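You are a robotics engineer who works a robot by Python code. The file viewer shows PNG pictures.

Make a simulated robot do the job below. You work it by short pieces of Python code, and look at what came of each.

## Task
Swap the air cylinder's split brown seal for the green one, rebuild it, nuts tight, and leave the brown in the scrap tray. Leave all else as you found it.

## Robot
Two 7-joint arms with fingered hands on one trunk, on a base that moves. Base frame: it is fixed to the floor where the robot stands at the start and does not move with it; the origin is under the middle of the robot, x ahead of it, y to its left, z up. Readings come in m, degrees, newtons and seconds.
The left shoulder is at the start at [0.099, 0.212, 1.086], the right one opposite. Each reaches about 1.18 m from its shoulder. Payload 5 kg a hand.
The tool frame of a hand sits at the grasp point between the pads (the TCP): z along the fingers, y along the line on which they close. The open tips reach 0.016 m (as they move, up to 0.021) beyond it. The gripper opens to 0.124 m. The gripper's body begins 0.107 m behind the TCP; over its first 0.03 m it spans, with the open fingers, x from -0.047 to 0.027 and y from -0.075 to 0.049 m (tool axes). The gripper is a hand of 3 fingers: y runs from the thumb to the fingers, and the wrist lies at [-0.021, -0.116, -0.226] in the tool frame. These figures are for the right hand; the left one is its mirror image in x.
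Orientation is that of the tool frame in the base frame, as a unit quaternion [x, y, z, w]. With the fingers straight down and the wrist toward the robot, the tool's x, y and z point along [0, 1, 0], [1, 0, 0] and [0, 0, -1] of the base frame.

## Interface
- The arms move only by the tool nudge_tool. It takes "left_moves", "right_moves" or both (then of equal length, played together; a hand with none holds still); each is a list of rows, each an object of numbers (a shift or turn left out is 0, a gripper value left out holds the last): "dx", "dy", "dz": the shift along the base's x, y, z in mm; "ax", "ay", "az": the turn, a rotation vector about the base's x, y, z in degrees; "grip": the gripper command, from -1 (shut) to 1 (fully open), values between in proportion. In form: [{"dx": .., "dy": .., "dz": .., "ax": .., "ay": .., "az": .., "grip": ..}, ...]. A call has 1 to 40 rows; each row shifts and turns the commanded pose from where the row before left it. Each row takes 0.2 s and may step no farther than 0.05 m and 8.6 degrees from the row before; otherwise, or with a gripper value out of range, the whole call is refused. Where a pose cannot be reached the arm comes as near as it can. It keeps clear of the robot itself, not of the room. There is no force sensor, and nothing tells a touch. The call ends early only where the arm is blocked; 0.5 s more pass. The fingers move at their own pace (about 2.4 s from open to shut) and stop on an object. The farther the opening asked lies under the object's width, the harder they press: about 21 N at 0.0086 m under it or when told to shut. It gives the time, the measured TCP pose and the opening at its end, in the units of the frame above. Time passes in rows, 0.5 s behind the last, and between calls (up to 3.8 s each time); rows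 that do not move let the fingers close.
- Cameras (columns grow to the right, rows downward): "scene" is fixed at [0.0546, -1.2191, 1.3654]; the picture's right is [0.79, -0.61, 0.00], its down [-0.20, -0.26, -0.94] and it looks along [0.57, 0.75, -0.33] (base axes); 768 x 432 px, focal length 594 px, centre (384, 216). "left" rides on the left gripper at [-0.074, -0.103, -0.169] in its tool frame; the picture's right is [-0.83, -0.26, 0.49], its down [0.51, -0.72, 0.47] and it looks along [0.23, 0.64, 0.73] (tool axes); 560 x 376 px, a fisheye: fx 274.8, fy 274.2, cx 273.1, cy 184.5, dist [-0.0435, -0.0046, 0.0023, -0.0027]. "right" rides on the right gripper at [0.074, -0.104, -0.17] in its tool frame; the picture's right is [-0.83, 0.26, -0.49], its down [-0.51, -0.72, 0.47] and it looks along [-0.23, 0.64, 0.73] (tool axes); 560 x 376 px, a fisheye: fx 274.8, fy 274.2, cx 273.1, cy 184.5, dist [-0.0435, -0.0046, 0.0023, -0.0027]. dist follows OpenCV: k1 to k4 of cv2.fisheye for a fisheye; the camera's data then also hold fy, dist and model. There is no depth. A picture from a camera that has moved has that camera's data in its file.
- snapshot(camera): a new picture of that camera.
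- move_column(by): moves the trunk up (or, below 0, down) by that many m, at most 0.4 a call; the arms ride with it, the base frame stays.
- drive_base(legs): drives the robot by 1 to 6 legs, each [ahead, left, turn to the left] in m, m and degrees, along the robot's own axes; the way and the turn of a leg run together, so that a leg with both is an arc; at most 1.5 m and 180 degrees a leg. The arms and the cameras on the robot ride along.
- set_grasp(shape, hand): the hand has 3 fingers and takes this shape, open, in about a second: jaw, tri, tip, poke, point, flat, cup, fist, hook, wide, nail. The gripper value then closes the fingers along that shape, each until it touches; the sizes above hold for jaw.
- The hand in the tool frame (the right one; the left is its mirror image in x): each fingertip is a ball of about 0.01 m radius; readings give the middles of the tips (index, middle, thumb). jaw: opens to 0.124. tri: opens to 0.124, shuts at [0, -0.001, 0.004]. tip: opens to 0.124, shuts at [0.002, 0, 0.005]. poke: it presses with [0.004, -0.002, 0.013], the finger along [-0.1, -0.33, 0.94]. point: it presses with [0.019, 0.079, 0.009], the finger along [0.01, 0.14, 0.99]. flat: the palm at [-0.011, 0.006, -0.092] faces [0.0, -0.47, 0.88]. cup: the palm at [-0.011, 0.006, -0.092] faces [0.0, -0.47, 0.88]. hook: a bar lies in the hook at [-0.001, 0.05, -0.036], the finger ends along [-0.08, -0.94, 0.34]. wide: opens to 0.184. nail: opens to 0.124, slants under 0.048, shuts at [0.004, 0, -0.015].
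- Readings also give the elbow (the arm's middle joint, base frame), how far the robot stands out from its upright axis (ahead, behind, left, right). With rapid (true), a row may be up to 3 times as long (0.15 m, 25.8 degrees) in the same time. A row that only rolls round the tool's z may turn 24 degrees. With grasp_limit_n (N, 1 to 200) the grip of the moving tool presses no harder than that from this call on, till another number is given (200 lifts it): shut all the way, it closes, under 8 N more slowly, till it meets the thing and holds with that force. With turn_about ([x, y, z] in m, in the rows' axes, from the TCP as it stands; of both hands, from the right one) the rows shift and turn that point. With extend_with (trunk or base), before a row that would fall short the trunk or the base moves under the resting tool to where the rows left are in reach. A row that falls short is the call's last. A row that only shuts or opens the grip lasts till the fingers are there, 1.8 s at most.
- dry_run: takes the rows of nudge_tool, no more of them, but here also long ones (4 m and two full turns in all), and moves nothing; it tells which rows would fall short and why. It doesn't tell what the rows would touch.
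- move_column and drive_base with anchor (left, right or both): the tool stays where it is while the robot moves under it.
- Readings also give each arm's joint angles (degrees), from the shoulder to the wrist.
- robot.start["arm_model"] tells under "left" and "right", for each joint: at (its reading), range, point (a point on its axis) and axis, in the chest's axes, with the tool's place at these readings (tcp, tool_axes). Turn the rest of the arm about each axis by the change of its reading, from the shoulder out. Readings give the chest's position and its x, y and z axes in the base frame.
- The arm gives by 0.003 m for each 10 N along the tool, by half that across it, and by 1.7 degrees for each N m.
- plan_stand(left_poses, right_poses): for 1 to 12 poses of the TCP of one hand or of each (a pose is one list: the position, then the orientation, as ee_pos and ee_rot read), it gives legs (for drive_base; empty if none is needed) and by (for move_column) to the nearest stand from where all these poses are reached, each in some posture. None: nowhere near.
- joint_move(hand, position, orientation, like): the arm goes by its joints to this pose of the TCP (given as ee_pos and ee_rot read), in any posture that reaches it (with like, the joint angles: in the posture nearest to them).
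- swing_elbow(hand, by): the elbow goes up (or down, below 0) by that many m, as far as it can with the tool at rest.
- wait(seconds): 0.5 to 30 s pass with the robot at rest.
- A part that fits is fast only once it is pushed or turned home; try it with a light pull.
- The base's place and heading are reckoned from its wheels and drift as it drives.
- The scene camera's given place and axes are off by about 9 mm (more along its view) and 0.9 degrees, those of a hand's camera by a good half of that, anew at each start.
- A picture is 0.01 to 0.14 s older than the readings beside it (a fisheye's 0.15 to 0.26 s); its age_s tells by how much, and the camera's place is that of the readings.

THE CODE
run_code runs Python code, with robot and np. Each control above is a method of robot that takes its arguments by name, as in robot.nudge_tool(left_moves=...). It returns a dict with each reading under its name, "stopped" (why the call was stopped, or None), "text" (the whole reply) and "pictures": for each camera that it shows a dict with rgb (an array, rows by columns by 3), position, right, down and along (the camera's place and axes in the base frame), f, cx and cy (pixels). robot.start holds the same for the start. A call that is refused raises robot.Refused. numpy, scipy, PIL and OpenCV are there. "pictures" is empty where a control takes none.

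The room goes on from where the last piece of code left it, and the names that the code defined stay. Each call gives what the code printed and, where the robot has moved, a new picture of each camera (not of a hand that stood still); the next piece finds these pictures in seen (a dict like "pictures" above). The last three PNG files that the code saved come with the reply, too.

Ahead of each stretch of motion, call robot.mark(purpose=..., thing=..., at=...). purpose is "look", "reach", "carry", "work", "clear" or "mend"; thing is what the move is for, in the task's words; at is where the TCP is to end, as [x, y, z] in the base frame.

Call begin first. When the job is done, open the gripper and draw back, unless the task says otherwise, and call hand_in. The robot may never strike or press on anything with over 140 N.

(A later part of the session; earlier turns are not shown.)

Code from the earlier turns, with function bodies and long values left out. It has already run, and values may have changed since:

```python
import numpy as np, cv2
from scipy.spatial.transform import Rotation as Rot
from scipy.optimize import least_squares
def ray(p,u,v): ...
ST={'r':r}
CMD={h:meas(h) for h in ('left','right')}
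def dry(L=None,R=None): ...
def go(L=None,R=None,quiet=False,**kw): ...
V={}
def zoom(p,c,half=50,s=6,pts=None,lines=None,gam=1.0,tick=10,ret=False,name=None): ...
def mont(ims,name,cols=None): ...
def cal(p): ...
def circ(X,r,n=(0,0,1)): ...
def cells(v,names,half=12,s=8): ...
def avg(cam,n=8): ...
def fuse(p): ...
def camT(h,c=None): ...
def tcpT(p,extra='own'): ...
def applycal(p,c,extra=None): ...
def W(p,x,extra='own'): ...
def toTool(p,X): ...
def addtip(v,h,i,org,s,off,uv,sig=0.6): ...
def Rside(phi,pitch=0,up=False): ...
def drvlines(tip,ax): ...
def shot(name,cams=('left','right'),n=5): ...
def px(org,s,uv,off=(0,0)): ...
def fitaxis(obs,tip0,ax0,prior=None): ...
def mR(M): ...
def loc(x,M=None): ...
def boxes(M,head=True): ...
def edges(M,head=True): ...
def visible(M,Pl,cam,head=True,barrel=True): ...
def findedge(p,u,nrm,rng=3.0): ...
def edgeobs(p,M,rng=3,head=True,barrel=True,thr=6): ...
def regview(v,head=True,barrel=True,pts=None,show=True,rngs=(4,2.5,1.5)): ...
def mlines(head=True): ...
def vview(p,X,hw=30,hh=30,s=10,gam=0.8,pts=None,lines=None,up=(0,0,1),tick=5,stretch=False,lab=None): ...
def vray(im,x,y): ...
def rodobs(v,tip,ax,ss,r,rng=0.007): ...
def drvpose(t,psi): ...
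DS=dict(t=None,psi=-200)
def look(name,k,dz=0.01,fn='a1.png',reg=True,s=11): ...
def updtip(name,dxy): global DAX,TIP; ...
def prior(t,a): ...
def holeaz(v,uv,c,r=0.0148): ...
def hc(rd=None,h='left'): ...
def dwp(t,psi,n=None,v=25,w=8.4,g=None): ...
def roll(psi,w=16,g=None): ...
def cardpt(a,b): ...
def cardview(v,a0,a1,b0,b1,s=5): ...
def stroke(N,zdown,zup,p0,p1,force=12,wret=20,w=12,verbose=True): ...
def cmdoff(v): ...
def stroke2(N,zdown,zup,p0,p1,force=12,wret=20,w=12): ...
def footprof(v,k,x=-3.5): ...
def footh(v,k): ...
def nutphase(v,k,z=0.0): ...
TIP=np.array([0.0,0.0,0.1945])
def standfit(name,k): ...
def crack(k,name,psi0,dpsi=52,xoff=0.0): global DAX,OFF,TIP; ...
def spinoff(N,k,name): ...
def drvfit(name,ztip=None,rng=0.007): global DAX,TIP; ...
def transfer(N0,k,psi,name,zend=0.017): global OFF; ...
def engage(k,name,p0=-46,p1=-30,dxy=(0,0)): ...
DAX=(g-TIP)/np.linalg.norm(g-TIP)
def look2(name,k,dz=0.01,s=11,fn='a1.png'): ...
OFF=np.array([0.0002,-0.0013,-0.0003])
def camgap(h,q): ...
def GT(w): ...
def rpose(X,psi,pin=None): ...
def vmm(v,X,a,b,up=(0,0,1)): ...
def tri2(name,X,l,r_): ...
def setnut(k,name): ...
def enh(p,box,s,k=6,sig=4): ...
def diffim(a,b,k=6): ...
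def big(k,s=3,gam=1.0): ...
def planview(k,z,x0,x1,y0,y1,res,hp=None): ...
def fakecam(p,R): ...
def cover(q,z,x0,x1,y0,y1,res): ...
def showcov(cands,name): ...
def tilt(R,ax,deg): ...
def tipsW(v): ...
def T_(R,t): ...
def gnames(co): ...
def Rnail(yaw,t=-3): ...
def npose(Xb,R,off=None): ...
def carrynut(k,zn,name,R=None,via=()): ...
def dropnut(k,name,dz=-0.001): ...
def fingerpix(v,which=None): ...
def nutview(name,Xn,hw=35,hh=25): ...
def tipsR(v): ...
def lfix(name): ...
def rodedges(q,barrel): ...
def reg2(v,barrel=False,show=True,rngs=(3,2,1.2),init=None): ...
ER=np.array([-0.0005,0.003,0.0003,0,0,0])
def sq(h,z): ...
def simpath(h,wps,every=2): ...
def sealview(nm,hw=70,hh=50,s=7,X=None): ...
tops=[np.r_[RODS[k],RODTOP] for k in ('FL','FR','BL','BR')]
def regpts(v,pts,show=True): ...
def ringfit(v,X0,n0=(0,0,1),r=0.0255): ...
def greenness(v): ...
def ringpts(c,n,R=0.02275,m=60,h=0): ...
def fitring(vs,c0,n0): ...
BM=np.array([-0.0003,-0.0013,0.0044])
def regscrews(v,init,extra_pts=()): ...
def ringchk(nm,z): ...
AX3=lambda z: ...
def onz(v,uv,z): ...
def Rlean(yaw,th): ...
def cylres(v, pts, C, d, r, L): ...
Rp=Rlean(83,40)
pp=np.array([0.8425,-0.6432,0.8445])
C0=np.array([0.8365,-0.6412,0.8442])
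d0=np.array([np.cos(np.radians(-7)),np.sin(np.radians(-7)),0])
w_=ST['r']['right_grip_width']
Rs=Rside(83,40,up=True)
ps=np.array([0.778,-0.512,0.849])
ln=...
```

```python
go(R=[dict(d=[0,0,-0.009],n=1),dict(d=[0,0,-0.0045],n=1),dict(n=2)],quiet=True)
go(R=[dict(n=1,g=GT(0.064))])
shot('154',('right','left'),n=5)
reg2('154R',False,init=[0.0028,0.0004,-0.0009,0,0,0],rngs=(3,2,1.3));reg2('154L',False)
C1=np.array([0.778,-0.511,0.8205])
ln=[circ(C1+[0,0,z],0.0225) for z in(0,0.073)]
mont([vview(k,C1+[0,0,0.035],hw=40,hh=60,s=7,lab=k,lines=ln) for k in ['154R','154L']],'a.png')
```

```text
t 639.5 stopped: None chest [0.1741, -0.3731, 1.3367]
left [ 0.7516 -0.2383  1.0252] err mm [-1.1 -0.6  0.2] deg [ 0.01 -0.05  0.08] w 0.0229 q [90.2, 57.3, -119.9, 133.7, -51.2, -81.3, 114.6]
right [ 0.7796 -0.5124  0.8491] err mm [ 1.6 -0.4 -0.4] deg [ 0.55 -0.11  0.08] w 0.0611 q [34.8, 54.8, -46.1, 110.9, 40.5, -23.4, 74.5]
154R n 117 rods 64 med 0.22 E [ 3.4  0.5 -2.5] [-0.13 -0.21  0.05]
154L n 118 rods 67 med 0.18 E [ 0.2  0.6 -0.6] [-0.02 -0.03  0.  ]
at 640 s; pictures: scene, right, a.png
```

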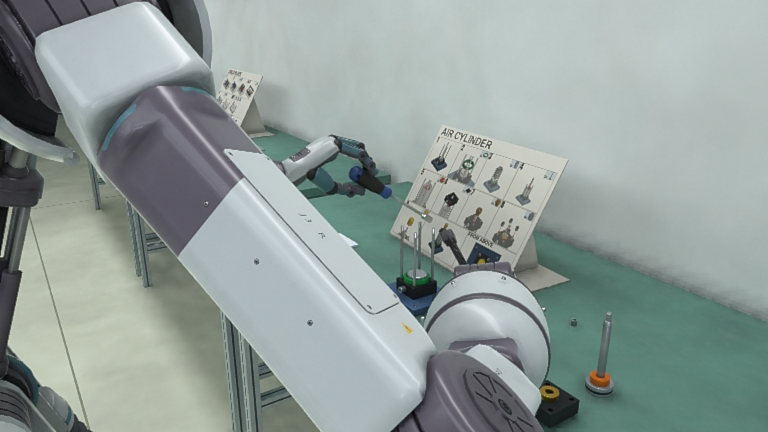

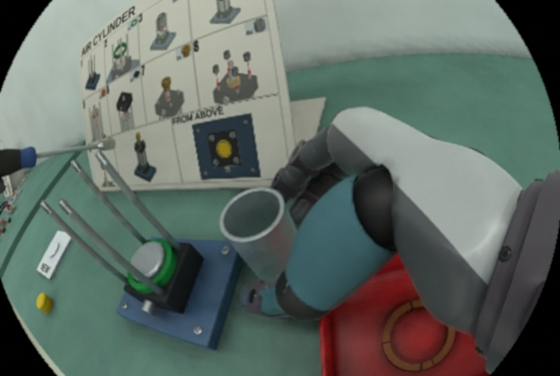

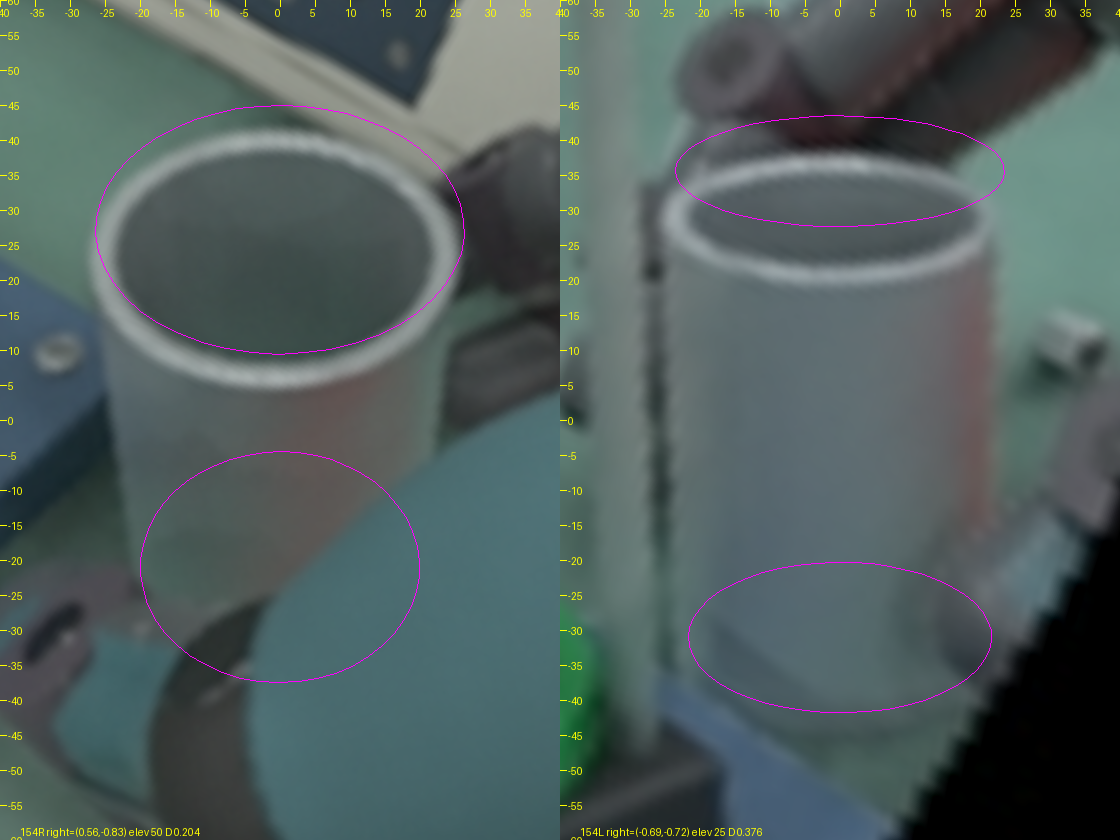

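```python
Pt,e_=tri2('154',C1+[0,0,0.035],(-1.3,29),(-0.7,23.2));print(Pt,e_)
Rw=Rlean(85.9,15);yh=Rw.as_matrix()[:,1]
BT=Pt.copy()
pw=BT+yh*0.021+[0,0,-0.011]-Rw.apply(BM)-np.array([0.0005,0.002,0])
print(pw)
w1=[dict(p=[0.775,-0.565,0.925])]
w2=[dict(p=pw+[0,-0.01,0.065],R=Rw),dict(p=pw+[0,0,0.03]),dict(p=pw)]
simpath('right',w1+w2,3);dry(R=w1+w2)
```

```text
[ 0.7785 -0.5099  0.8864] 0.2
[ 0.7782 -0.4896  0.8796]
0 [ 0.777 -0.53   0.875] q [ 36.  58. -46. 113.  43. -24.  75.] elbow [ 0.3  -0.98  1.08] wrist [ 0.64 -0.7   1.  ] e 0.0 (np.float64(0.081), np.float64(0.076))
3 [ 0.775 -0.56   0.926] q [ 44.  66. -51. 116.  56. -22.  63.] elbow [ 0.31 -1.01  1.15] wrist [ 0.65 -0.74  1.06] e 0.0 (np.float64(0.087), np.float64(0.069))
6 [ 0.776 -0.546  0.931] q [ 58.  66. -63. 114.  75. -23.  28.] elbow [ 0.35 -1.01  1.17] wrist [ 0.68 -0.73  1.08] e 0.0 (np.float64(0.1), np.float64(0.049))
9 [ 0.777 -0.532  0.935] q [ 65.  63. -67. 112.  84. -31.   1.] elbow [ 0.38 -1.    1.18] wrist [ 0.71 -0.7   1.11] e 0.0 (np.float64(0.108), np.float64(0.025))
12 [ 0.777 -0.518  0.939] q [ 70.  60. -68. 112.  85. -40. -18.] elbow [ 0.41 -0.98  1.18] wrist [ 0.73 -0.67  1.14] e 0.0 (np.float64(0.111), np.float64(-0.0))
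15 [ 0.778 -0.504  0.943] q [ 74.  56. -71. 113.  82. -48. -34.] elbow [ 0.45 -0.96  1.18] wrist [ 0.73 -0.63  1.16] e 0.0 (np.float64(0.108), np.float64(-0.024))
18 [ 0.778 -0.49   0.91 ] q [ 74.  53. -74. 112.  77. -49. -39.] elbow [ 0.46 -0.95  1.17] wrist [ 0.73 -0.6   1.13] e 0.0 (np.float64(0.107), np.float64(-0.028))
19 [ 0.778 -0.49   0.88 ] q [ 72.  53. -75. 110.  76. -46. -40.] elbow [ 0.46 -0.95  1.16] wrist [ 0.73 -0.6   1.1 ] e 0.0 (np.float64(0.108), np.float64(-0.025))
20 rows: every row is in reach
right fingertips at the last pose, as now bent (base frame): [[0.775, -0.449, 0.873], [0.8, -0.451, 0.879], [0.778, -0.534, 0.876]]
at 640 s; pictures: scene
```

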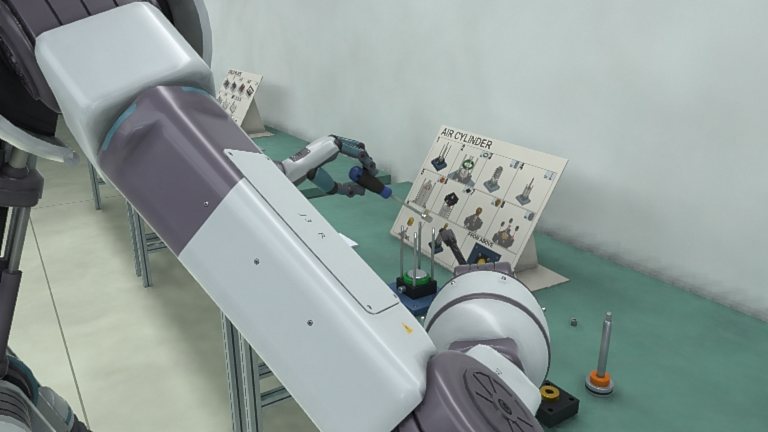

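```python
Rw=Rlean(15,15);yh=Rw.as_matrix()[:,1]
BT=Pt+[0,0,0.001]
pw=BT+yh*0.021+[0,0,-0.011]-Rw.apply(BM)-np.array([0.002,0.001,0])
print(pw)
w1=[dict(p=[0.777,-0.555,0.925])]
w2=[dict(p=pw+[0,-0.008,0.055],R=Rw,g=GT(0.018)),dict(p=pw+[0,0,0.028])]
w3=[dict(p=pw),dict(d=[0,0,0.12]),dict(p=[0.751,-0.39,1.06],R=Rlean(85.9,15)),dict(d=[0,0,-0.13])]
simpath('right',w1+w2+w3,3);dry(R=w1+w2+w3)
```

```text
[ 0.7977 -0.5038  0.8806]
0 [ 0.778 -0.526  0.875] q [ 36.  58. -45. 113.  42. -25.  75.] elbow [ 0.3  -0.98  1.08] wrist [ 0.64 -0.7   1.  ] e 0.0 (np.float64(0.08), np.float64(0.076))
3 [ 0.779 -0.55   0.926] q [ 42.  63. -47. 118.  46. -32.  72.] elbow [ 0.32 -1.    1.12] wrist [ 0.65 -0.71  1.07] e 0.0 (np.float64(0.075), np.float64(0.082))
6 [ 0.786 -0.536  0.93 ] q [ 52.  58. -52. 121.  40. -54.  63.] elbow [ 0.37 -0.97  1.12] wrist [ 0.66 -0.64  1.13] e 0.0 (np.float64(0.069), np.float64(0.087))
9 [ 0.793 -0.521  0.933] q [ 62.  50. -60. 121.  32. -74.  53.] elbow [ 0.44 -0.93  1.11] wrist [ 0.67 -0.56  1.15] e 0.0 (np.float64(0.084), np.float64(0.073))
12 [ 0.798 -0.504  0.909] q [ 66.  44. -67. 119.  24. -84.  47.] elbow [ 0.48 -0.89  1.1 ] wrist [ 0.68 -0.5   1.13] e 0.0 (np.float64(0.094), np.float64(0.059))
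15 [ 0.798 -0.504  0.941] q [ 68.  44. -66. 121.  26. -86.  47.] elbow [ 0.49 -0.89  1.11] wrist [ 0.68 -0.5   1.16] e 0.0 (np.float64(0.096), np.float64(0.056))
18 [ 0.793 -0.491  1.007] q [ 72.  45. -63. 124.  34. -87.  40.] elbow [ 0.5  -0.9   1.14] wrist [ 0.67 -0.5   1.23] e 0.0 (np.float64(0.102), np.float64(0.044))
21 [ 0.777 -0.453  1.027] q [ 75.  46. -64. 125.  46. -75.  20.] elbow [ 0.5  -0.91  1.16] wrist [ 0.67 -0.51  1.25] e 0.0 (np.float64(0.109), np.float64(0.021))
24 [ 0.761 -0.415  1.047] q [ 78.  46. -65. 123.  62. -66.  -3.] elbow [ 0.51 -0.91  1.17] wrist [ 0.69 -0.51  1.27] e 0.0 (np.float64(0.11), np.float64(-0.011))
27 [ 0.751 -0.39   1.027] q [ 78.  44. -66. 120.  72. -63. -21.] elbow [ 0.52 -0.9   1.17] wrist [ 0.71 -0.5   1.25] e 0.0 (np.float64(0.106), np.float64(-0.031))
30 [ 0.751 -0.39   0.93 ] q [ 72.  44. -70. 116.  66. -56. -25.] elbow [ 0.5  -0.89  1.13] wrist [ 0.71 -0.5   1.15] e 0.0 (np.float64(0.108), np.float64(-0.025))
31 rows: every row is in reach
right fingertips at the last pose, as now bent (base frame): [[0.749, -0.35, 0.923], [0.773, -0.352, 0.929], [0.751, -0.435, 0.926]]
at 640 s; pictures: scene
```

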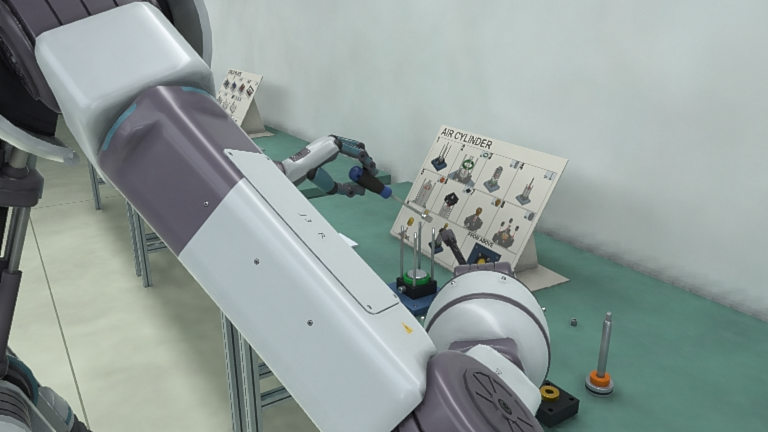

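```python
Rw=Rlean(26,15);yh=Rw.as_matrix()[:,1]
pw=BT+yh*0.021+[0,0,-0.011]-Rw.apply(BM)-np.array([0.002,0.001,0])
robot.mark(purpose='mend',thing='barrel, new hold from above',at=pw.tolist())
go(R=[dict(p=[0.778,-0.527,0.872],n=1),dict(p=[0.777,-0.555,0.928],n=2)],quiet=True)
ST['r']=robot.set_grasp(shape='tip',hand='right')
go(R=[dict(p=pw+[0,-0.008,0.055],R=Rw,g=GT(0.017)),dict(p=pw+[0,0,0.03],n=2),dict(n=1)])
shot('155',('right','left','scene'),n=5)
reg2('155R',False,init=ER,rngs=(4,2.5,1.3));reg2('155L',False)
print(np.round(tipsR('155'),4),BT)
ln=[circ(BT,0.0222),circ(BT,0.0195)]
mont([vview(k,BT+[0,0,0.015],hw=45,hh=50,s=7,lab=k,lines=ln,pts=tipsR('155')) for k in ['155R','155L','155S']],'a.png')
```

```text
t 644.6 stopped: None chest [0.1736, -0.3719, 1.336]
left [ 0.7515 -0.238   1.0255] err mm [-1.2 -0.3  0.5] deg [-0.02 -0.01 -0.04] w 0.0213 q [90.4, 57.4, -119.8, 133.9, -51.2, -81.3, 114.4]
right [ 0.7982 -0.5019  0.9097] err mm [ 2.3 -2.  -0.9] deg [ 0.41 -0.01  0.14] w 0.015 q [66.9, 46.7, -68.0, 119.4, 28.2, -74.6, 38.2]
155R n 111 rods 58 med 0.22 E [ 2.7  1.2 -0.3] [ 0.03  0.04 -0.06]
155L n 113 rods 64 med 0.17 E [ 0.8  0.2 -0.5] [-0.03 -0.03  0.05]
[[ 0.8179 -0.4921  0.9036]
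 [ 0.7972 -0.5002  0.968 ]
 [ 0.7843 -0.509   0.9056]] [ 0.7785 -0.5099  0.8874]
at 645 s; pictures: scene, right, a.png
```

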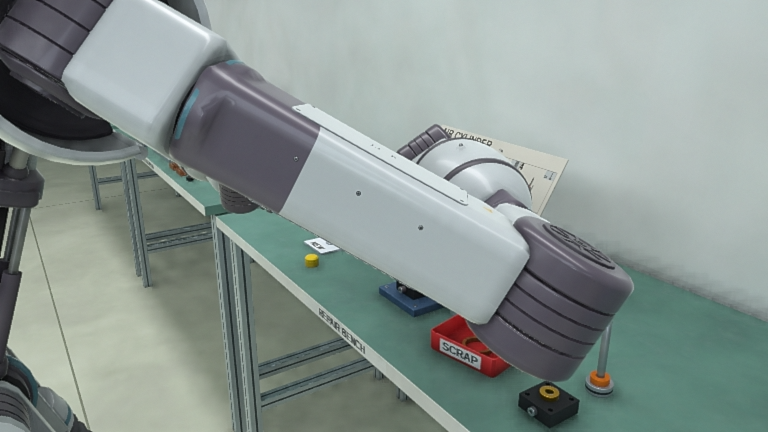

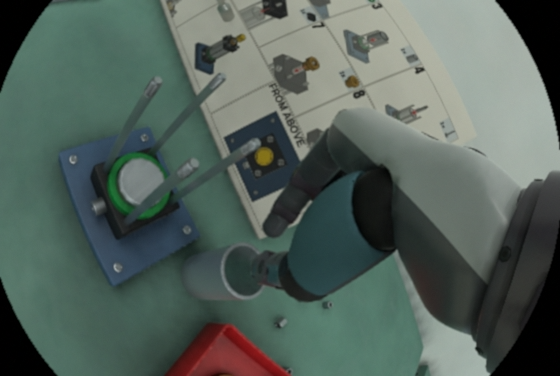

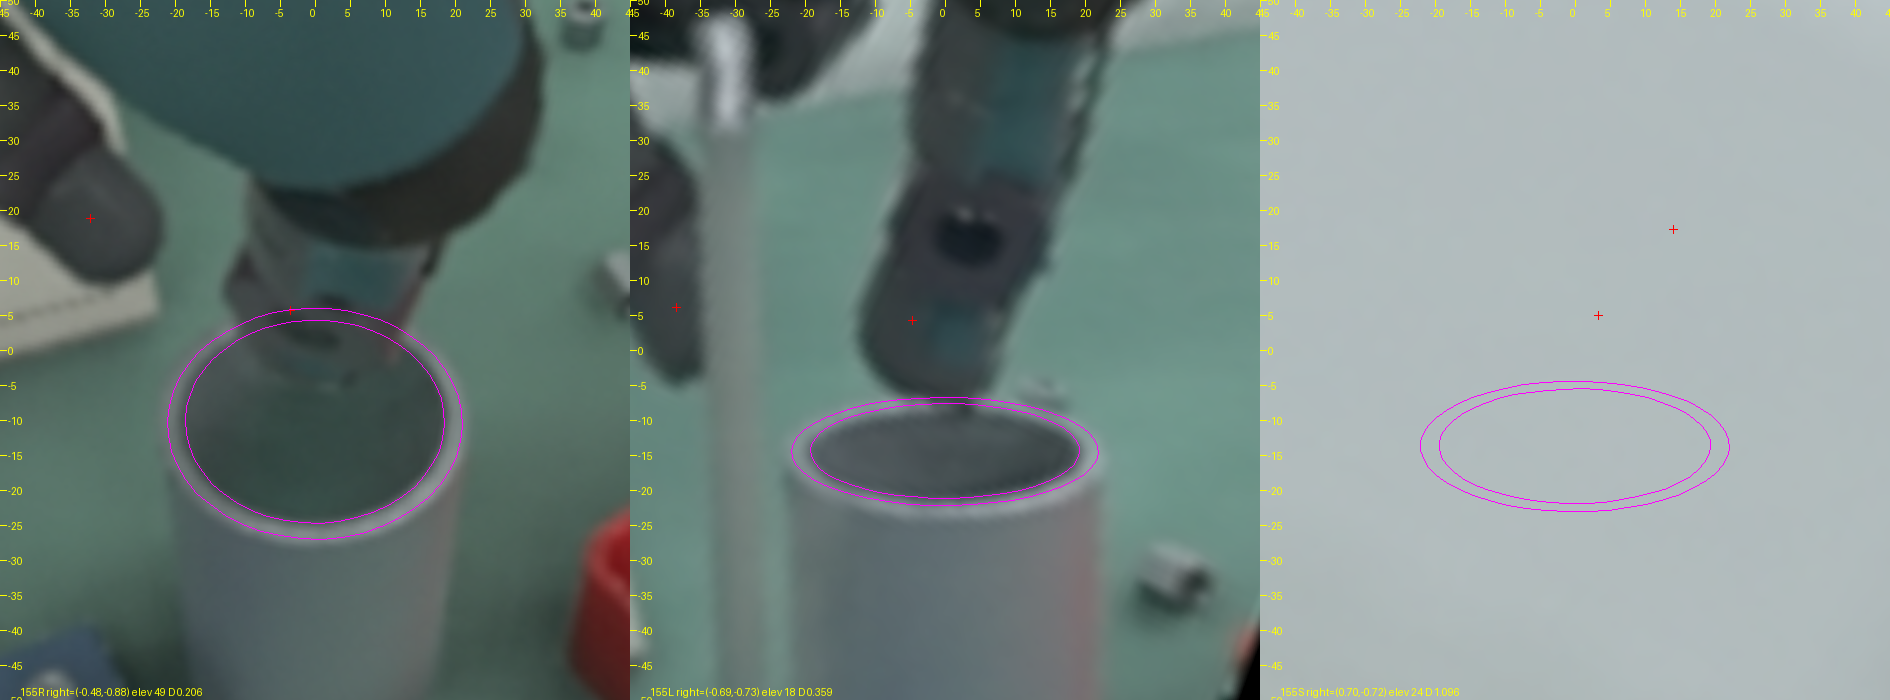

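```python
ks=['93L','122L','140L','147L','155L']
for k in ks: print(k,V[k]['read']['clock'],V[k]['read']['left_grip_width'],V[k]['read']['left_fingertips'])
mont([zoom(V[k],(295,255),half=(70,85),s=4) for k in ['93L','140L','155L']],'a.png')
print(TIP,DAX,OFF,DS)
```

```text
93L 487.2 0.0219 [[-0.0076, 0.0198, 0.0053], [0.0148, 0.0172, 0.005], [0.0005, -0.0256, 0.0044]]
122L 556.8 0.0228 [[-0.0085, 0.0205, 0.0055], [0.0143, 0.018, 0.0042], [0.0012, -0.0262, 0.0032]]
140L 591.9 0.0225 [[-0.0083, 0.0198, 0.0052], [0.0161, 0.0174, 0.0051], [0.002, -0.0254, 0.0038]]
147L 605.1 0.0233 [[-0.0083, 0.0198, 0.0052], [0.0153, 0.0179, 0.0049], [0.0011, -0.0264, 0.0027]]
155L 644.6 0.0213 [[-0.0089, 0.02, 0.0047], [0.0156, 0.0166, 0.0045], [-0.0001, -0.0262, 0.004]]
[0.    0.    0.194] [ 0.  0. -1.] [ 0.0002 -0.0013 -0.0003] {'t': array([ 0.73  , -0.3885,  0.985 ]), 'psi': 70}
at 645 s; pictures: a.png
```

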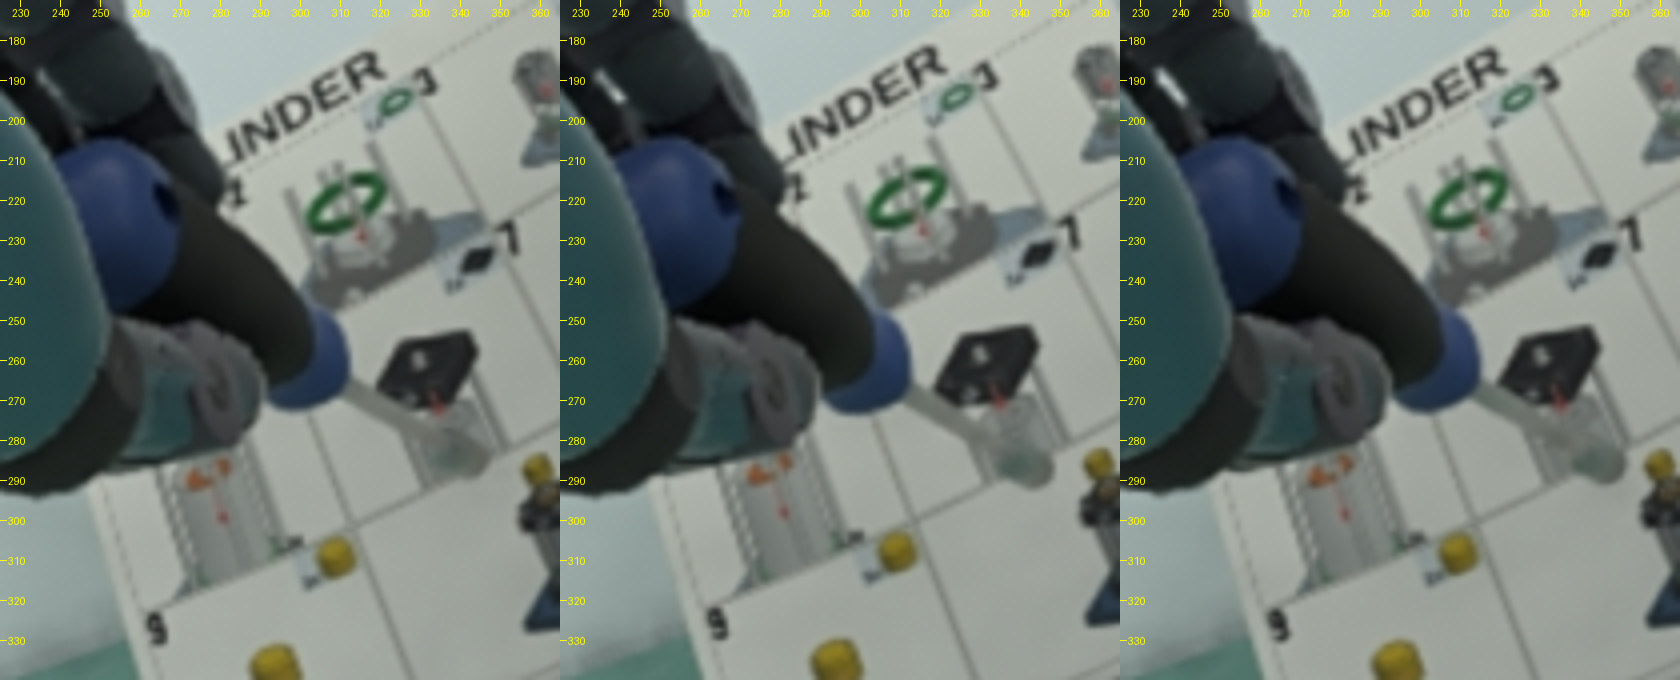

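```python
p0=CMD['right'][0].copy()
go(R=[dict(p=p0+[-0.0037,-0.0002,-0.008],n=1),dict(p=p0+[-0.0037,-0.0002,-0.029],n=2),dict(n=1)])
shot('156',('right','left'),n=5)
reg2('156R',False,init=V['155R']['extra'],rngs=(3,2,1.3));reg2('156L',False)
tp=tipsR('156');print(np.round(tp,4),(tp[0]+tp[2])/2-BT)
mont([vview(k,BT+[0,0,0.0],hw=45,hh=50,s=7,lab=k,lines=ln,pts=tp) for k in ['156R','156L']],'a.png')
```

```text
t 645.6 stopped: None chest [0.1737, -0.3721, 1.336]
left [ 0.7516 -0.2383  1.0256] err mm [-1.1 -0.6  0.6] deg [-0.02 -0.01 -0.04] w 0.0213 q [90.4, 57.4, -119.8, 133.9, -51.2, -81.3, 114.4]
right [ 0.7935 -0.5027  0.8816] err mm [ 1.3 -2.6  0. ] deg [0.57 0.03 0.14] w 0.0151 q [64.6, 46.3, -68.7, 118.3, 25.6, -72.8, 38.8]
156R n 126 rods 66 med 0.26 E [ 2.   2.1 -2. ] [-0.06  0.02 -0.02]
156L n 118 rods 68 med 0.19 E [ 0.2  0.6 -1. ] [-0.01 -0.02  0.04]
[[ 0.8127 -0.491   0.8747]
 [ 0.792  -0.4992  0.9391]
 [ 0.7791 -0.508   0.8767]] [ 0.0174  0.0104 -0.0116]
at 646 s; pictures: scene, right, a.png
```

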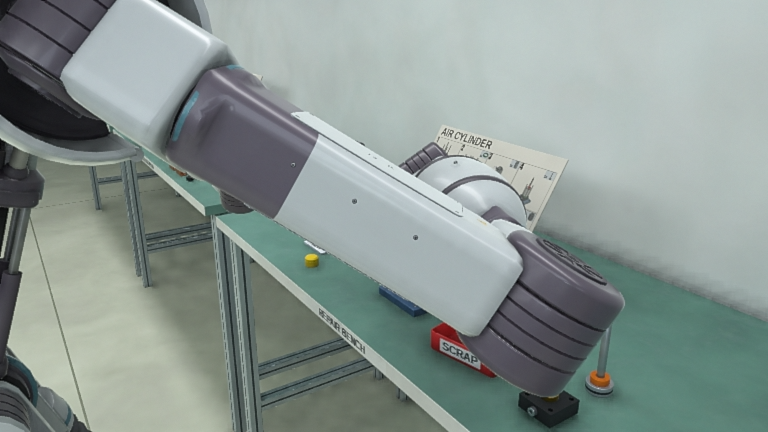

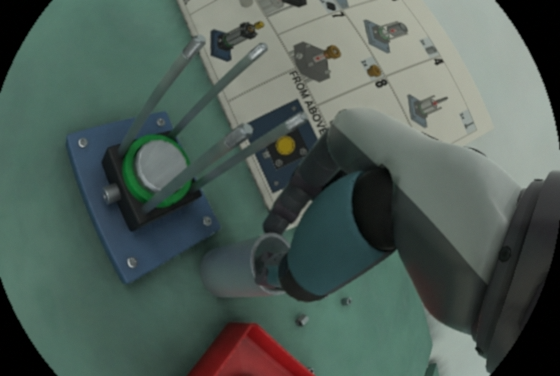

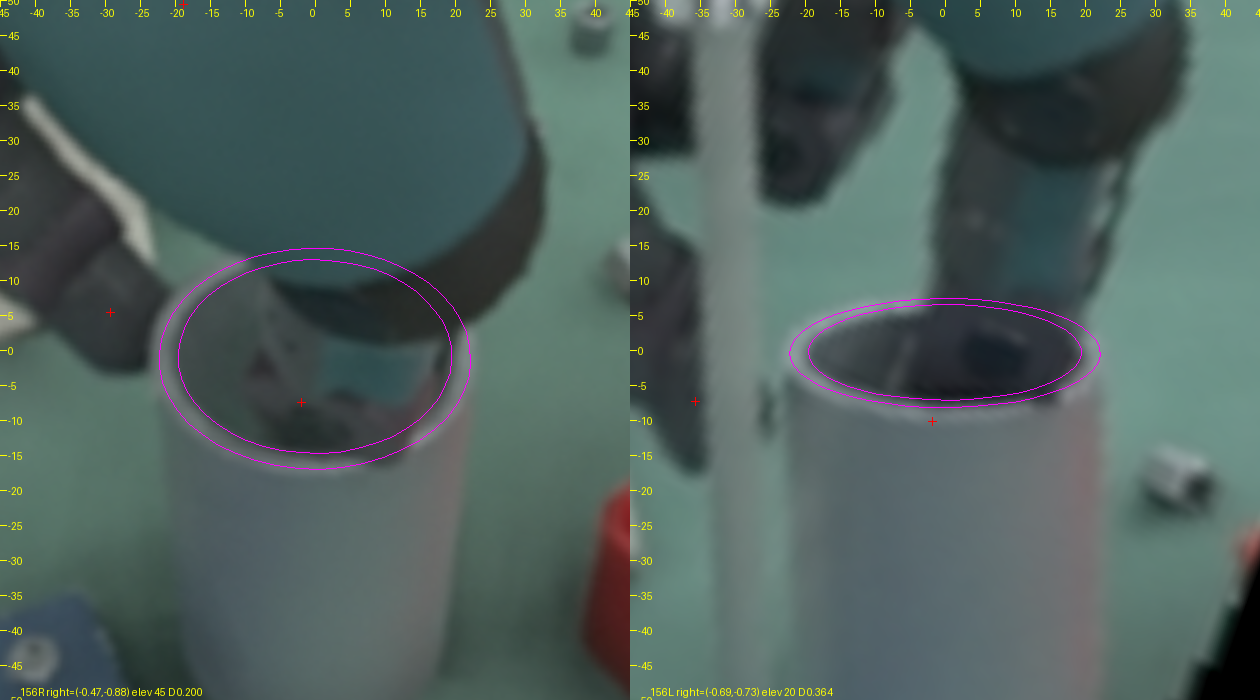

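```python
go(R=[dict(n=1,g=-1),dict(n=2)],grasp_limit_n=18)
print(ST['r']['right_fingertips'])
robot.mark(purpose='carry',thing='barrel',at=[0.751,-0.39,0.93])
go(R=[dict(d=[0,0,0.008],n=1),dict(d=[0,0,0.03],n=2),dict(n=1)])
shot('157',('right','left'),n=3)
reg2('157R',False,init=V['155R']['extra'],rngs=(3,2,1.3));reg2('157L',False)
tp=tipsR('157');print(np.round(tp,4))
X=BT+[0,0,0.038]
ln=[circ(X,0.0225),circ(X-[0,0,0.071],0.0225)]
mont([vview(k,X-[0,0,0.03],hw=45,hh=60,s=7,lab=k,lines=ln,pts=tp) for k in ['157R','157L']],'a.png')
```

```text
t 647.2 stopped: None chest [0.1738, -0.3721, 1.336]
left [ 0.7516 -0.2383  1.0254] err mm [-1.1 -0.6  0.4] deg [-0.02 -0.01 -0.04] w 0.0213 q [90.4, 57.4, -119.8, 133.9, -51.2, -81.3, 114.4]
right [ 0.7946 -0.5014  0.8816] err mm [ 2.4 -1.3  0. ] deg [0.57 0.03 0.14] w 0.0 q [64.6, 46.4, -68.7, 118.3, 25.5, -72.7, 38.8]
[[0.005, 0.007, 0.0047], [-0.0132, -0.0042, -0.0649], [0.0001, -0.0077, 0.0027]]
t 648.3 stopped: None chest [0.174, -0.3725, 1.3351]
left [ 0.7524 -0.239   1.0249] err mm [-0.3 -1.3 -0.1] deg [ 0.01 -0.05  0.08] w 0.0217 q [90.2, 57.3, -119.9, 133.7, -51.2, -81.3, 114.5]
right [ 0.7955 -0.5036  0.9196] err mm [ 3.3 -3.5  0. ] deg [0.57 0.03 0.14] w 0.0 q [67.3, 47.0, -67.7, 120.3, 28.9, -75.4, 38.3]
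157R n 121 rods 60 med 0.22 E [ 2.4  2.1 -0.7] [-0.01 -0.04  0.  ]
157L n 113 rods 68 med 0.16 E [0.4 0.8 0.5] [-0.01 -0.03  0.04]
[[ 0.803  -0.4936  0.914 ]
 [ 0.7933 -0.4963  0.991 ]
 [ 0.7914 -0.5041  0.917 ]]
at 648 s; pictures: scene, right, a.png
```

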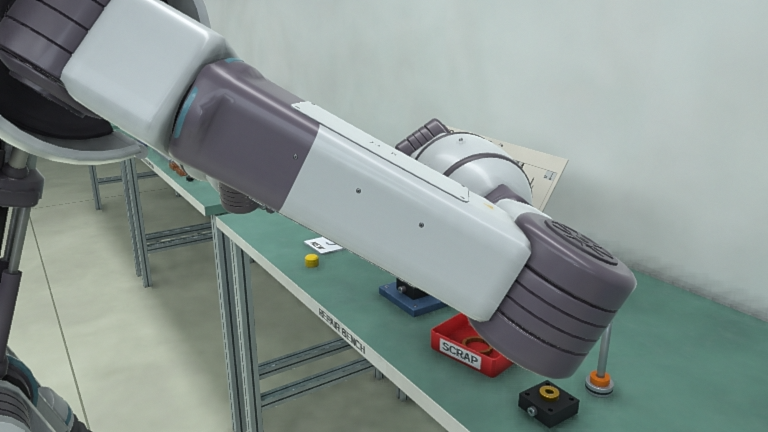

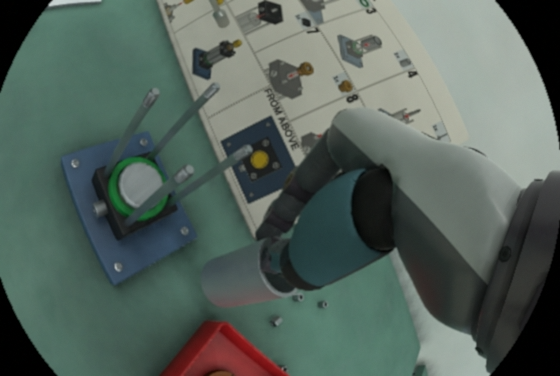

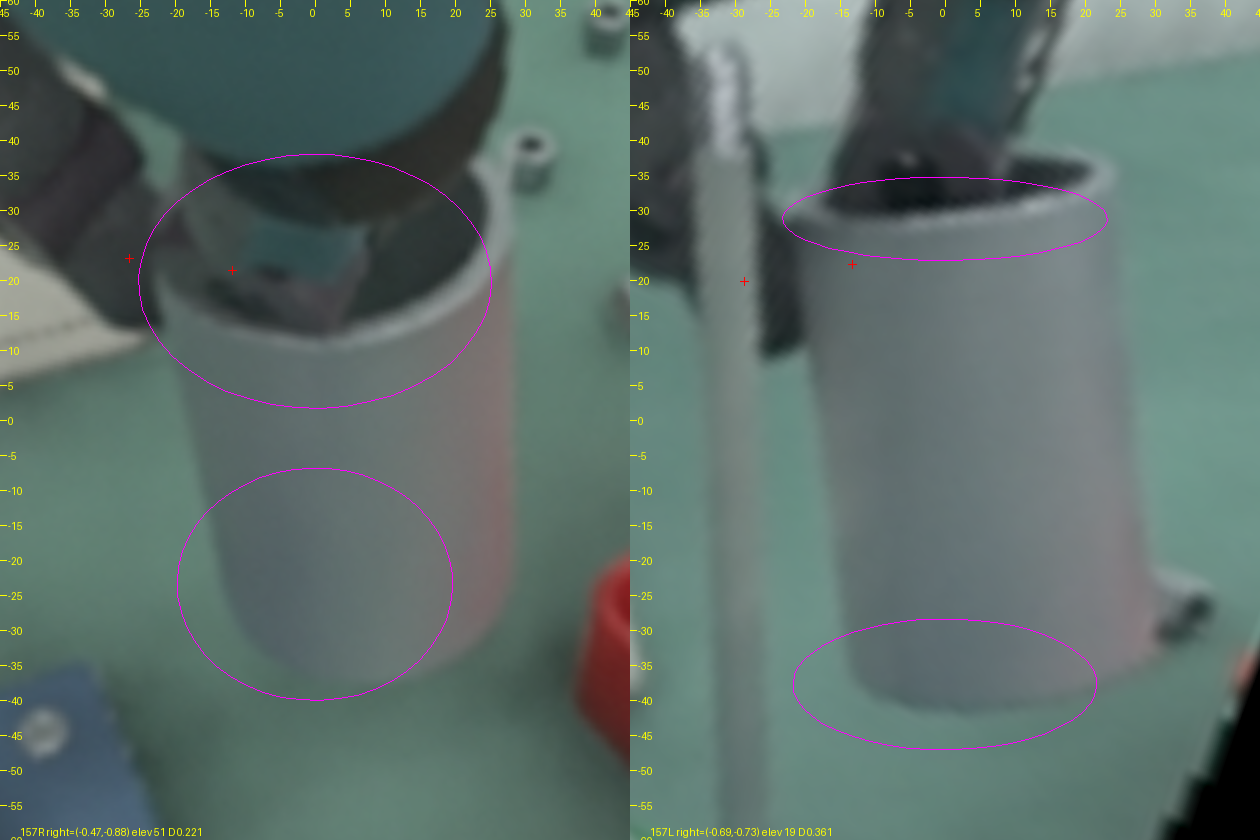

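```python
def cylfit(obs,C,d,r=0.0225,L=0.071,free=False):
    # obs: (view, X, kind, a, b); C = centre of bottom end, d up
    rays=[]
    for v,X,kind,a,b in obs:
        q,uv=vmm(v,X,a,b);rays.append((kind,)+ray(q,*uv))
    th=np.linspace(0,2*np.pi,720)
    def unpack(x):
        dd=np.array([x[3],x[4],1.]);dd/=np.linalg.norm(dd);return x[:3],dd,(x[5] if free else r),(x[6] if free else L)
    def f(x):
        C,dd,r_,L_=unpack(x);a=np.cross(dd,[1,0,0]);a/=np.linalg.norm(a);b=np.cross(dd,a);out=[]
        for kind,o,w in rays:
            if kind=='s':
                n=np.cross(w,dd);n/=np.linalg.norm(n);out.append(abs((C-o)@n)-r_)
            else:
                c=C+dd*(L_ if kind=='t' else 0);P=c+r_*(np.outer(np.cos(th),a)+np.outer(np.sin(th),b))-o
                E=P-np.outer(P@w,w);D=np.linalg.norm(E,axis=1);i=D.argmin()
                tg=E[(i+1)%720]-E[i-1];nn=np.cross(w,tg);nn/=np.linalg.norm(nn);out.append(E[i]@nn)
        return np.array(out)*1000
    x0=np.r_[C,d[0]/d[2],d[1]/d[2],([r,L] if free else [])]
    s=least_squares(f,x0,x_scale=[1e-3]*3+[0.01]*2+([1e-3]*2 if free else []),loss='soft_l1',f_scale=0.5,diff_step=None)
    C,dd,r_,L_=unpack(s.x);print('res',np.round(s.fun,1));print('bottom',np.round(C,4),'axis',np.round(dd,4),'r,L',round(r_,4),round(L_,4))
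    return C,dd
Xv=X-[0,0,0.03]
ob=[('157R',Xv,'s',a,b) for a,b in[(-20.7,10.7),(-14.3,-22.1),(28.7,22.9),(28.7,-15.7)]]+[('157R',Xv,'t',a,b) for a,b in[(0.7,9.7),(19.3,16.4),(-16.4,14)]]+[('157R',Xv,'b',a,b) for a,b in[(7.9,-38.3),(-6.4,-34.3),(22.1,-32.1)]]
ob+=[('157L',Xv,'s',a,b) for a,b in[(-19.3,5.7),(-14.3,-31.4),(25,25.7),(29.6,-21.4)]]+[('157L',Xv,'t',a,b) for a,b in[(0.7,27.7),(13.6,38.3)]]+[('157L',Xv,'b',a,b) for a,b in[(2.1,-41.9),(22.1,-38.3),(-9.3,-40)]]
Cb,db=cylfit(ob,X+[-0.003,-0.008,-0.068],np.array([0.1,0.05,1]),free=True)
BCt=toTool(V['157R'],Cb);BDt=toTool(V['157R'],Cb+db)-BCt;print(BCt,BDt)
```

```text
res [ 0.2  1.1  0.3  0.2 -0.1  1.   0.1 -0.2 -0.1  0.8 -0.4 -0.4 -0.  -0.
 -0.8 -0.1 -0.1 -0.   0.1]
bottom [ 0.7741 -0.5174  0.8586] axis [0.1217 0.0427 0.9917] r,L 0.0233 0.07
[ 0.0106 -0.0296  0.0603] [-0.2645  0.1316 -0.9554]
at 648 s; pictures: none, as the robot has not moved
```

```python
ims=[]
for k in ['149','157']:
    T=tcpT(V[k+'R']);X0=W(V[k+'R'],[0,0,-0.025])
    lns=[W(V[k+'R'],np.array([[0,y,0.005],[0,y,-0.07]])) for y in(-0.03,0,0.03)]
    ims.append(vview(k+'L',X0,hw=70,hh=55,s=6,lab=k,up=tuple(-T[:3,2]),lines=lns,gam=0.6))
    q=cal(V[k+'L']);d_=X0-q['position'];d_/=np.linalg.norm(d_);print(k,'view dir in tool',np.round(d_@T[:3,:3],3))
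mont(ims,'a.png')
```

```text
149 view dir in tool [-0.883 -0.461  0.09 ]
157 view dir in tool [-0.812  0.402  0.423]
at 648 s; pictures: a.png
```

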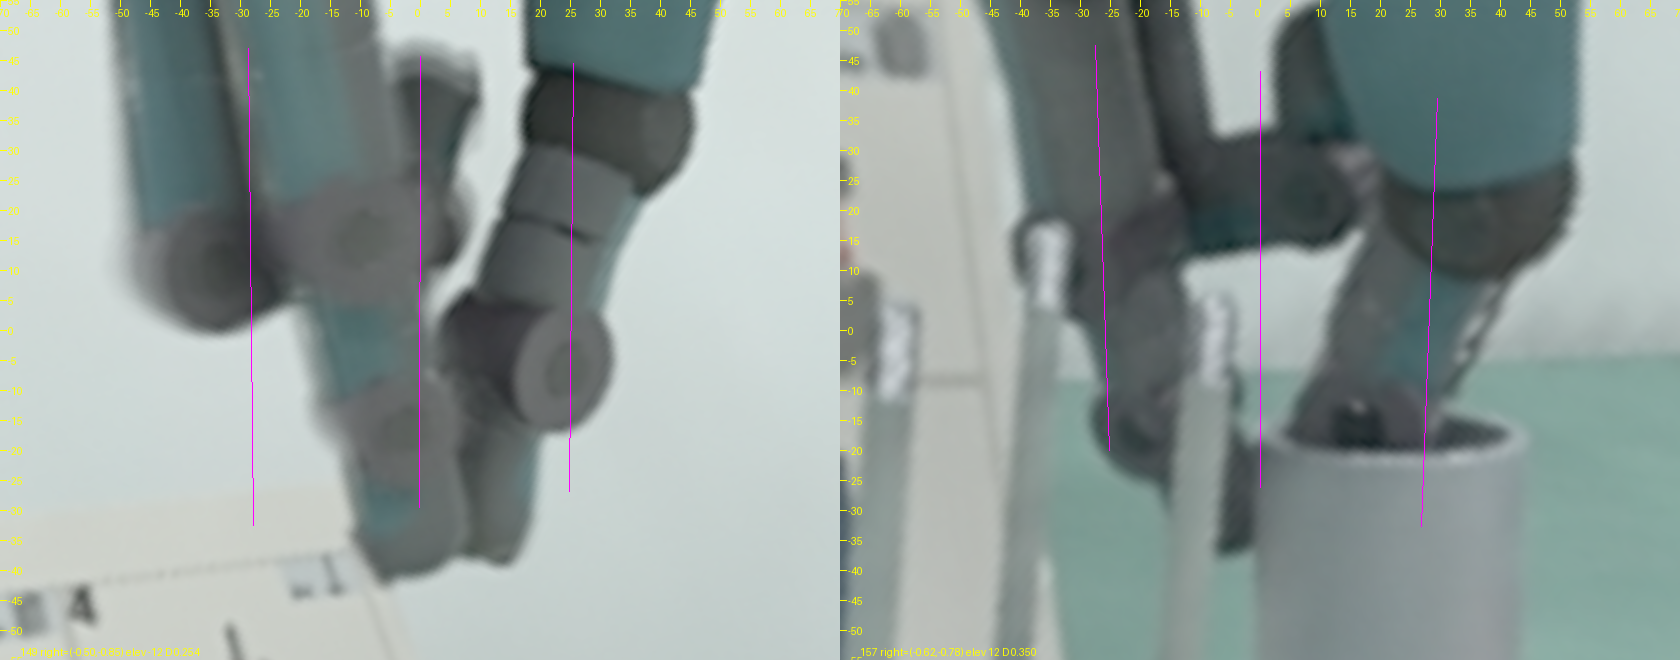

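```python
def barpose(Cw,az,BC=None,BD=None):
    BC=BCt if BC is None else BC;BD=BDt if BD is None else BD
    pin=np.array([0.0025,-0.0003,0.0037])-BC;rad=pin-BD*(pin@BD);rad/=np.linalg.norm(rad)
    A=np.stack([rad,np.cross(BD,rad),BD],1);c,s=np.cos(np.radians(az)),np.sin(np.radians(az))
    B=np.array([[c,-s,0],[s,c,0],[0,0,1]]);R=Rot.from_matrix(B@A.T)
    return np.array(Cw)-R.apply(BC),R
caps={'thumbP':([0.5,-19.3,-20.5],[-6,-38,-59],11),'MCP':([-6,-38,-59],[-6,-38,-59.1],14.5),'midM':([-14,31,-36],[-13,-3,-43],11),'midP':([-14,31,-36],[-12,35,-90],12),'idxD':([5,7,4.7],[6,13,-10],10),'idxM':([6,13,-10],[9,23,-40],11.5),'idxP':([9,23,-40],[11,30,-90],12)}
for az in(76,81,86,91,96,101,106):
    p_,R_=barpose(AX3(0.865),az);o={}
    for k,(a,b,r_) in caps.items():
        P=p_+R_.apply(np.linspace(a,b,30)/1000);dm=[]
        for t in tops:
            D=P-t;D[:,2]=np.maximum(D[:,2],0);dm.append(np.linalg.norm(D,axis=1).min()*1000-r_-3)
        o[k]=round(min(dm),1)
    print(az,np.round(p_,4),np.round(R_.as_matrix()[:,2],2),round(np.degrees(np.arctan2(*R_.as_matrix()[1::-1,1]))),o)
```

```text
76 [ 0.756  -0.3898  0.9293] [ 0.29 -0.04 -0.96] 57 {'thumbP': np.float64(-1.1), 'MCP': np.float64(-1.5), 'midM': np.float64(-1.6), 'midP': np.float64(6.4), 'idxD': np.float64(4.9), 'idxM': np.float64(8.7), 'idxP': np.float64(16.2)}
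81 [ 0.7541 -0.3893  0.9293] [ 0.3  -0.01 -0.96] 62 {'thumbP': np.float64(-2.8), 'MCP': np.float64(-2.7), 'midM': np.float64(0.8), 'midP': np.float64(8.4), 'idxD': np.float64(7.3), 'idxM': np.float64(11.3), 'idxP': np.float64(13.7)}
86 [ 0.7522 -0.389   0.9293] [ 0.3   0.01 -0.96] 67 {'thumbP': np.float64(-4.3), 'MCP': np.float64(-3.6), 'midM': np.float64(3.2), 'midP': np.float64(10.6), 'idxD': np.float64(9.8), 'idxM': np.float64(8.9), 'idxP': np.float64(11.2)}
91 [ 0.7503 -0.3888  0.9293] [ 0.29  0.04 -0.96] 72 {'thumbP': np.float64(-5.5), 'MCP': np.float64(-4.0), 'midM': np.float64(5.6), 'midP': np.float64(12.9), 'idxD': np.float64(7.6), 'idxM': np.float64(6.3), 'idxP': np.float64(8.9)}
96 [ 0.7484 -0.3888  0.9293] [ 0.29  0.07 -0.96] 77 {'thumbP': np.float64(-6.2), 'MCP': np.float64(-3.9), 'midM': np.float64(5.9), 'midP': np.float64(15.4), 'idxD': np.float64(5.0), 'idxM': np.float64(3.7), 'idxP': np.float64(6.8)}
101 [ 0.7464 -0.389   0.9293] [ 0.28  0.09 -0.96] 82 {'thumbP': np.float64(-6.3), 'MCP': np.float64(-3.4), 'midM': np.float64(4.5), 'midP': np.float64(18.0), 'idxD': np.float64(2.5), 'idxM': np.float64(1.2), 'idxP': np.float64(5.0)}
106 [ 0.7445 -0.3893  0.9293] [ 0.27  0.11 -0.96] 87 {'thumbP': np.float64(-5.7), 'MCP': np.float64(-2.4), 'midM': np.float64(2.8), 'midP': np.float64(16.3), 'idxD': np.float64(-0.1), 'idxM': np.float64(-1.3), 'idxP': np.float64(3.5)}
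at 648 s; pictures: none, as the robot has not moved
```

```python
def cerr(name):
    # true TCP (registered) minus commanded
    return tcpT(V[name+'R'])[:3,3]-V[name+'R']['cmd']['right'][0]
print(cerr('157'),cerr('149'))
pB,RB=barpose(AX3(0.982),78);EC=np.array([0.002,0.002,-0.001])
p0,R0=CMD['right'];Rm=Rot.from_rotvec(0.55*(RB*R0.inv()).as_rotvec())*R0
wps=[dict(p=[0.79,-0.497,1.045],R=Rm,v=32),dict(p=(pB-EC)+[0.004,-0.03,0.01],R=RB,v=28),dict(p=pB-EC,v=18),dict(n=2)]
go(R=wps)
shot('158',('right','left'),n=3)
reg2('158R',False,init=ER,rngs=(4,2.5,1.3));reg2('158L',False)
Cb=W(V['158R'],BCt);db=W(V['158R'],BCt+BDt)-Cb;print(Cb,db,cerr('158'))
ln=[circ(Cb,0.023,db),circ(Cb+db*0.07,0.023,db)]
Xv=AX3(1.005)
mont([vview(k,Xv,hw=45,hh=60,s=8,lab=k,lines=ln,pts=tops) for k in ['158R','158L']],'a.png')
```

```text
[0.006  0.     0.0002] [ 0.0012  0.0029 -0.0013]
t 650.9 stopped: None chest [0.1741, -0.3726, 1.3348]
left [ 0.7511 -0.2374  1.0261] err mm [-1.6  0.3  1.1] deg [ 0.01 -0.05  0.08] w 0.0217 q [90.3, 57.4, -119.8, 133.8, -51.2, -81.3, 114.5]
right [ 0.7545 -0.3937  1.0486] err mm [ 1.3 -2.1  1.3] deg [0.33 0.24 0.31] w 0.0 q [76.4, 46.0, -65.4, 127.8, 48.4, -63.9, 14.4]
158R n 119 rods 52 med 0.3 E [ 1.6  3.4 -1.3] [ 0.07 -0.04 -0.02]
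158L n 119 rods 69 med 0.16 E [ 0.2 -0.1 -0.4] [ 0.   -0.04  0.02]
[ 0.7508 -0.4109  0.9831] [ 0.0042 -0.007   1.    ] [0.0036 0.0016 0.0002]
at 651 s; pictures: scene, right, a.png
```

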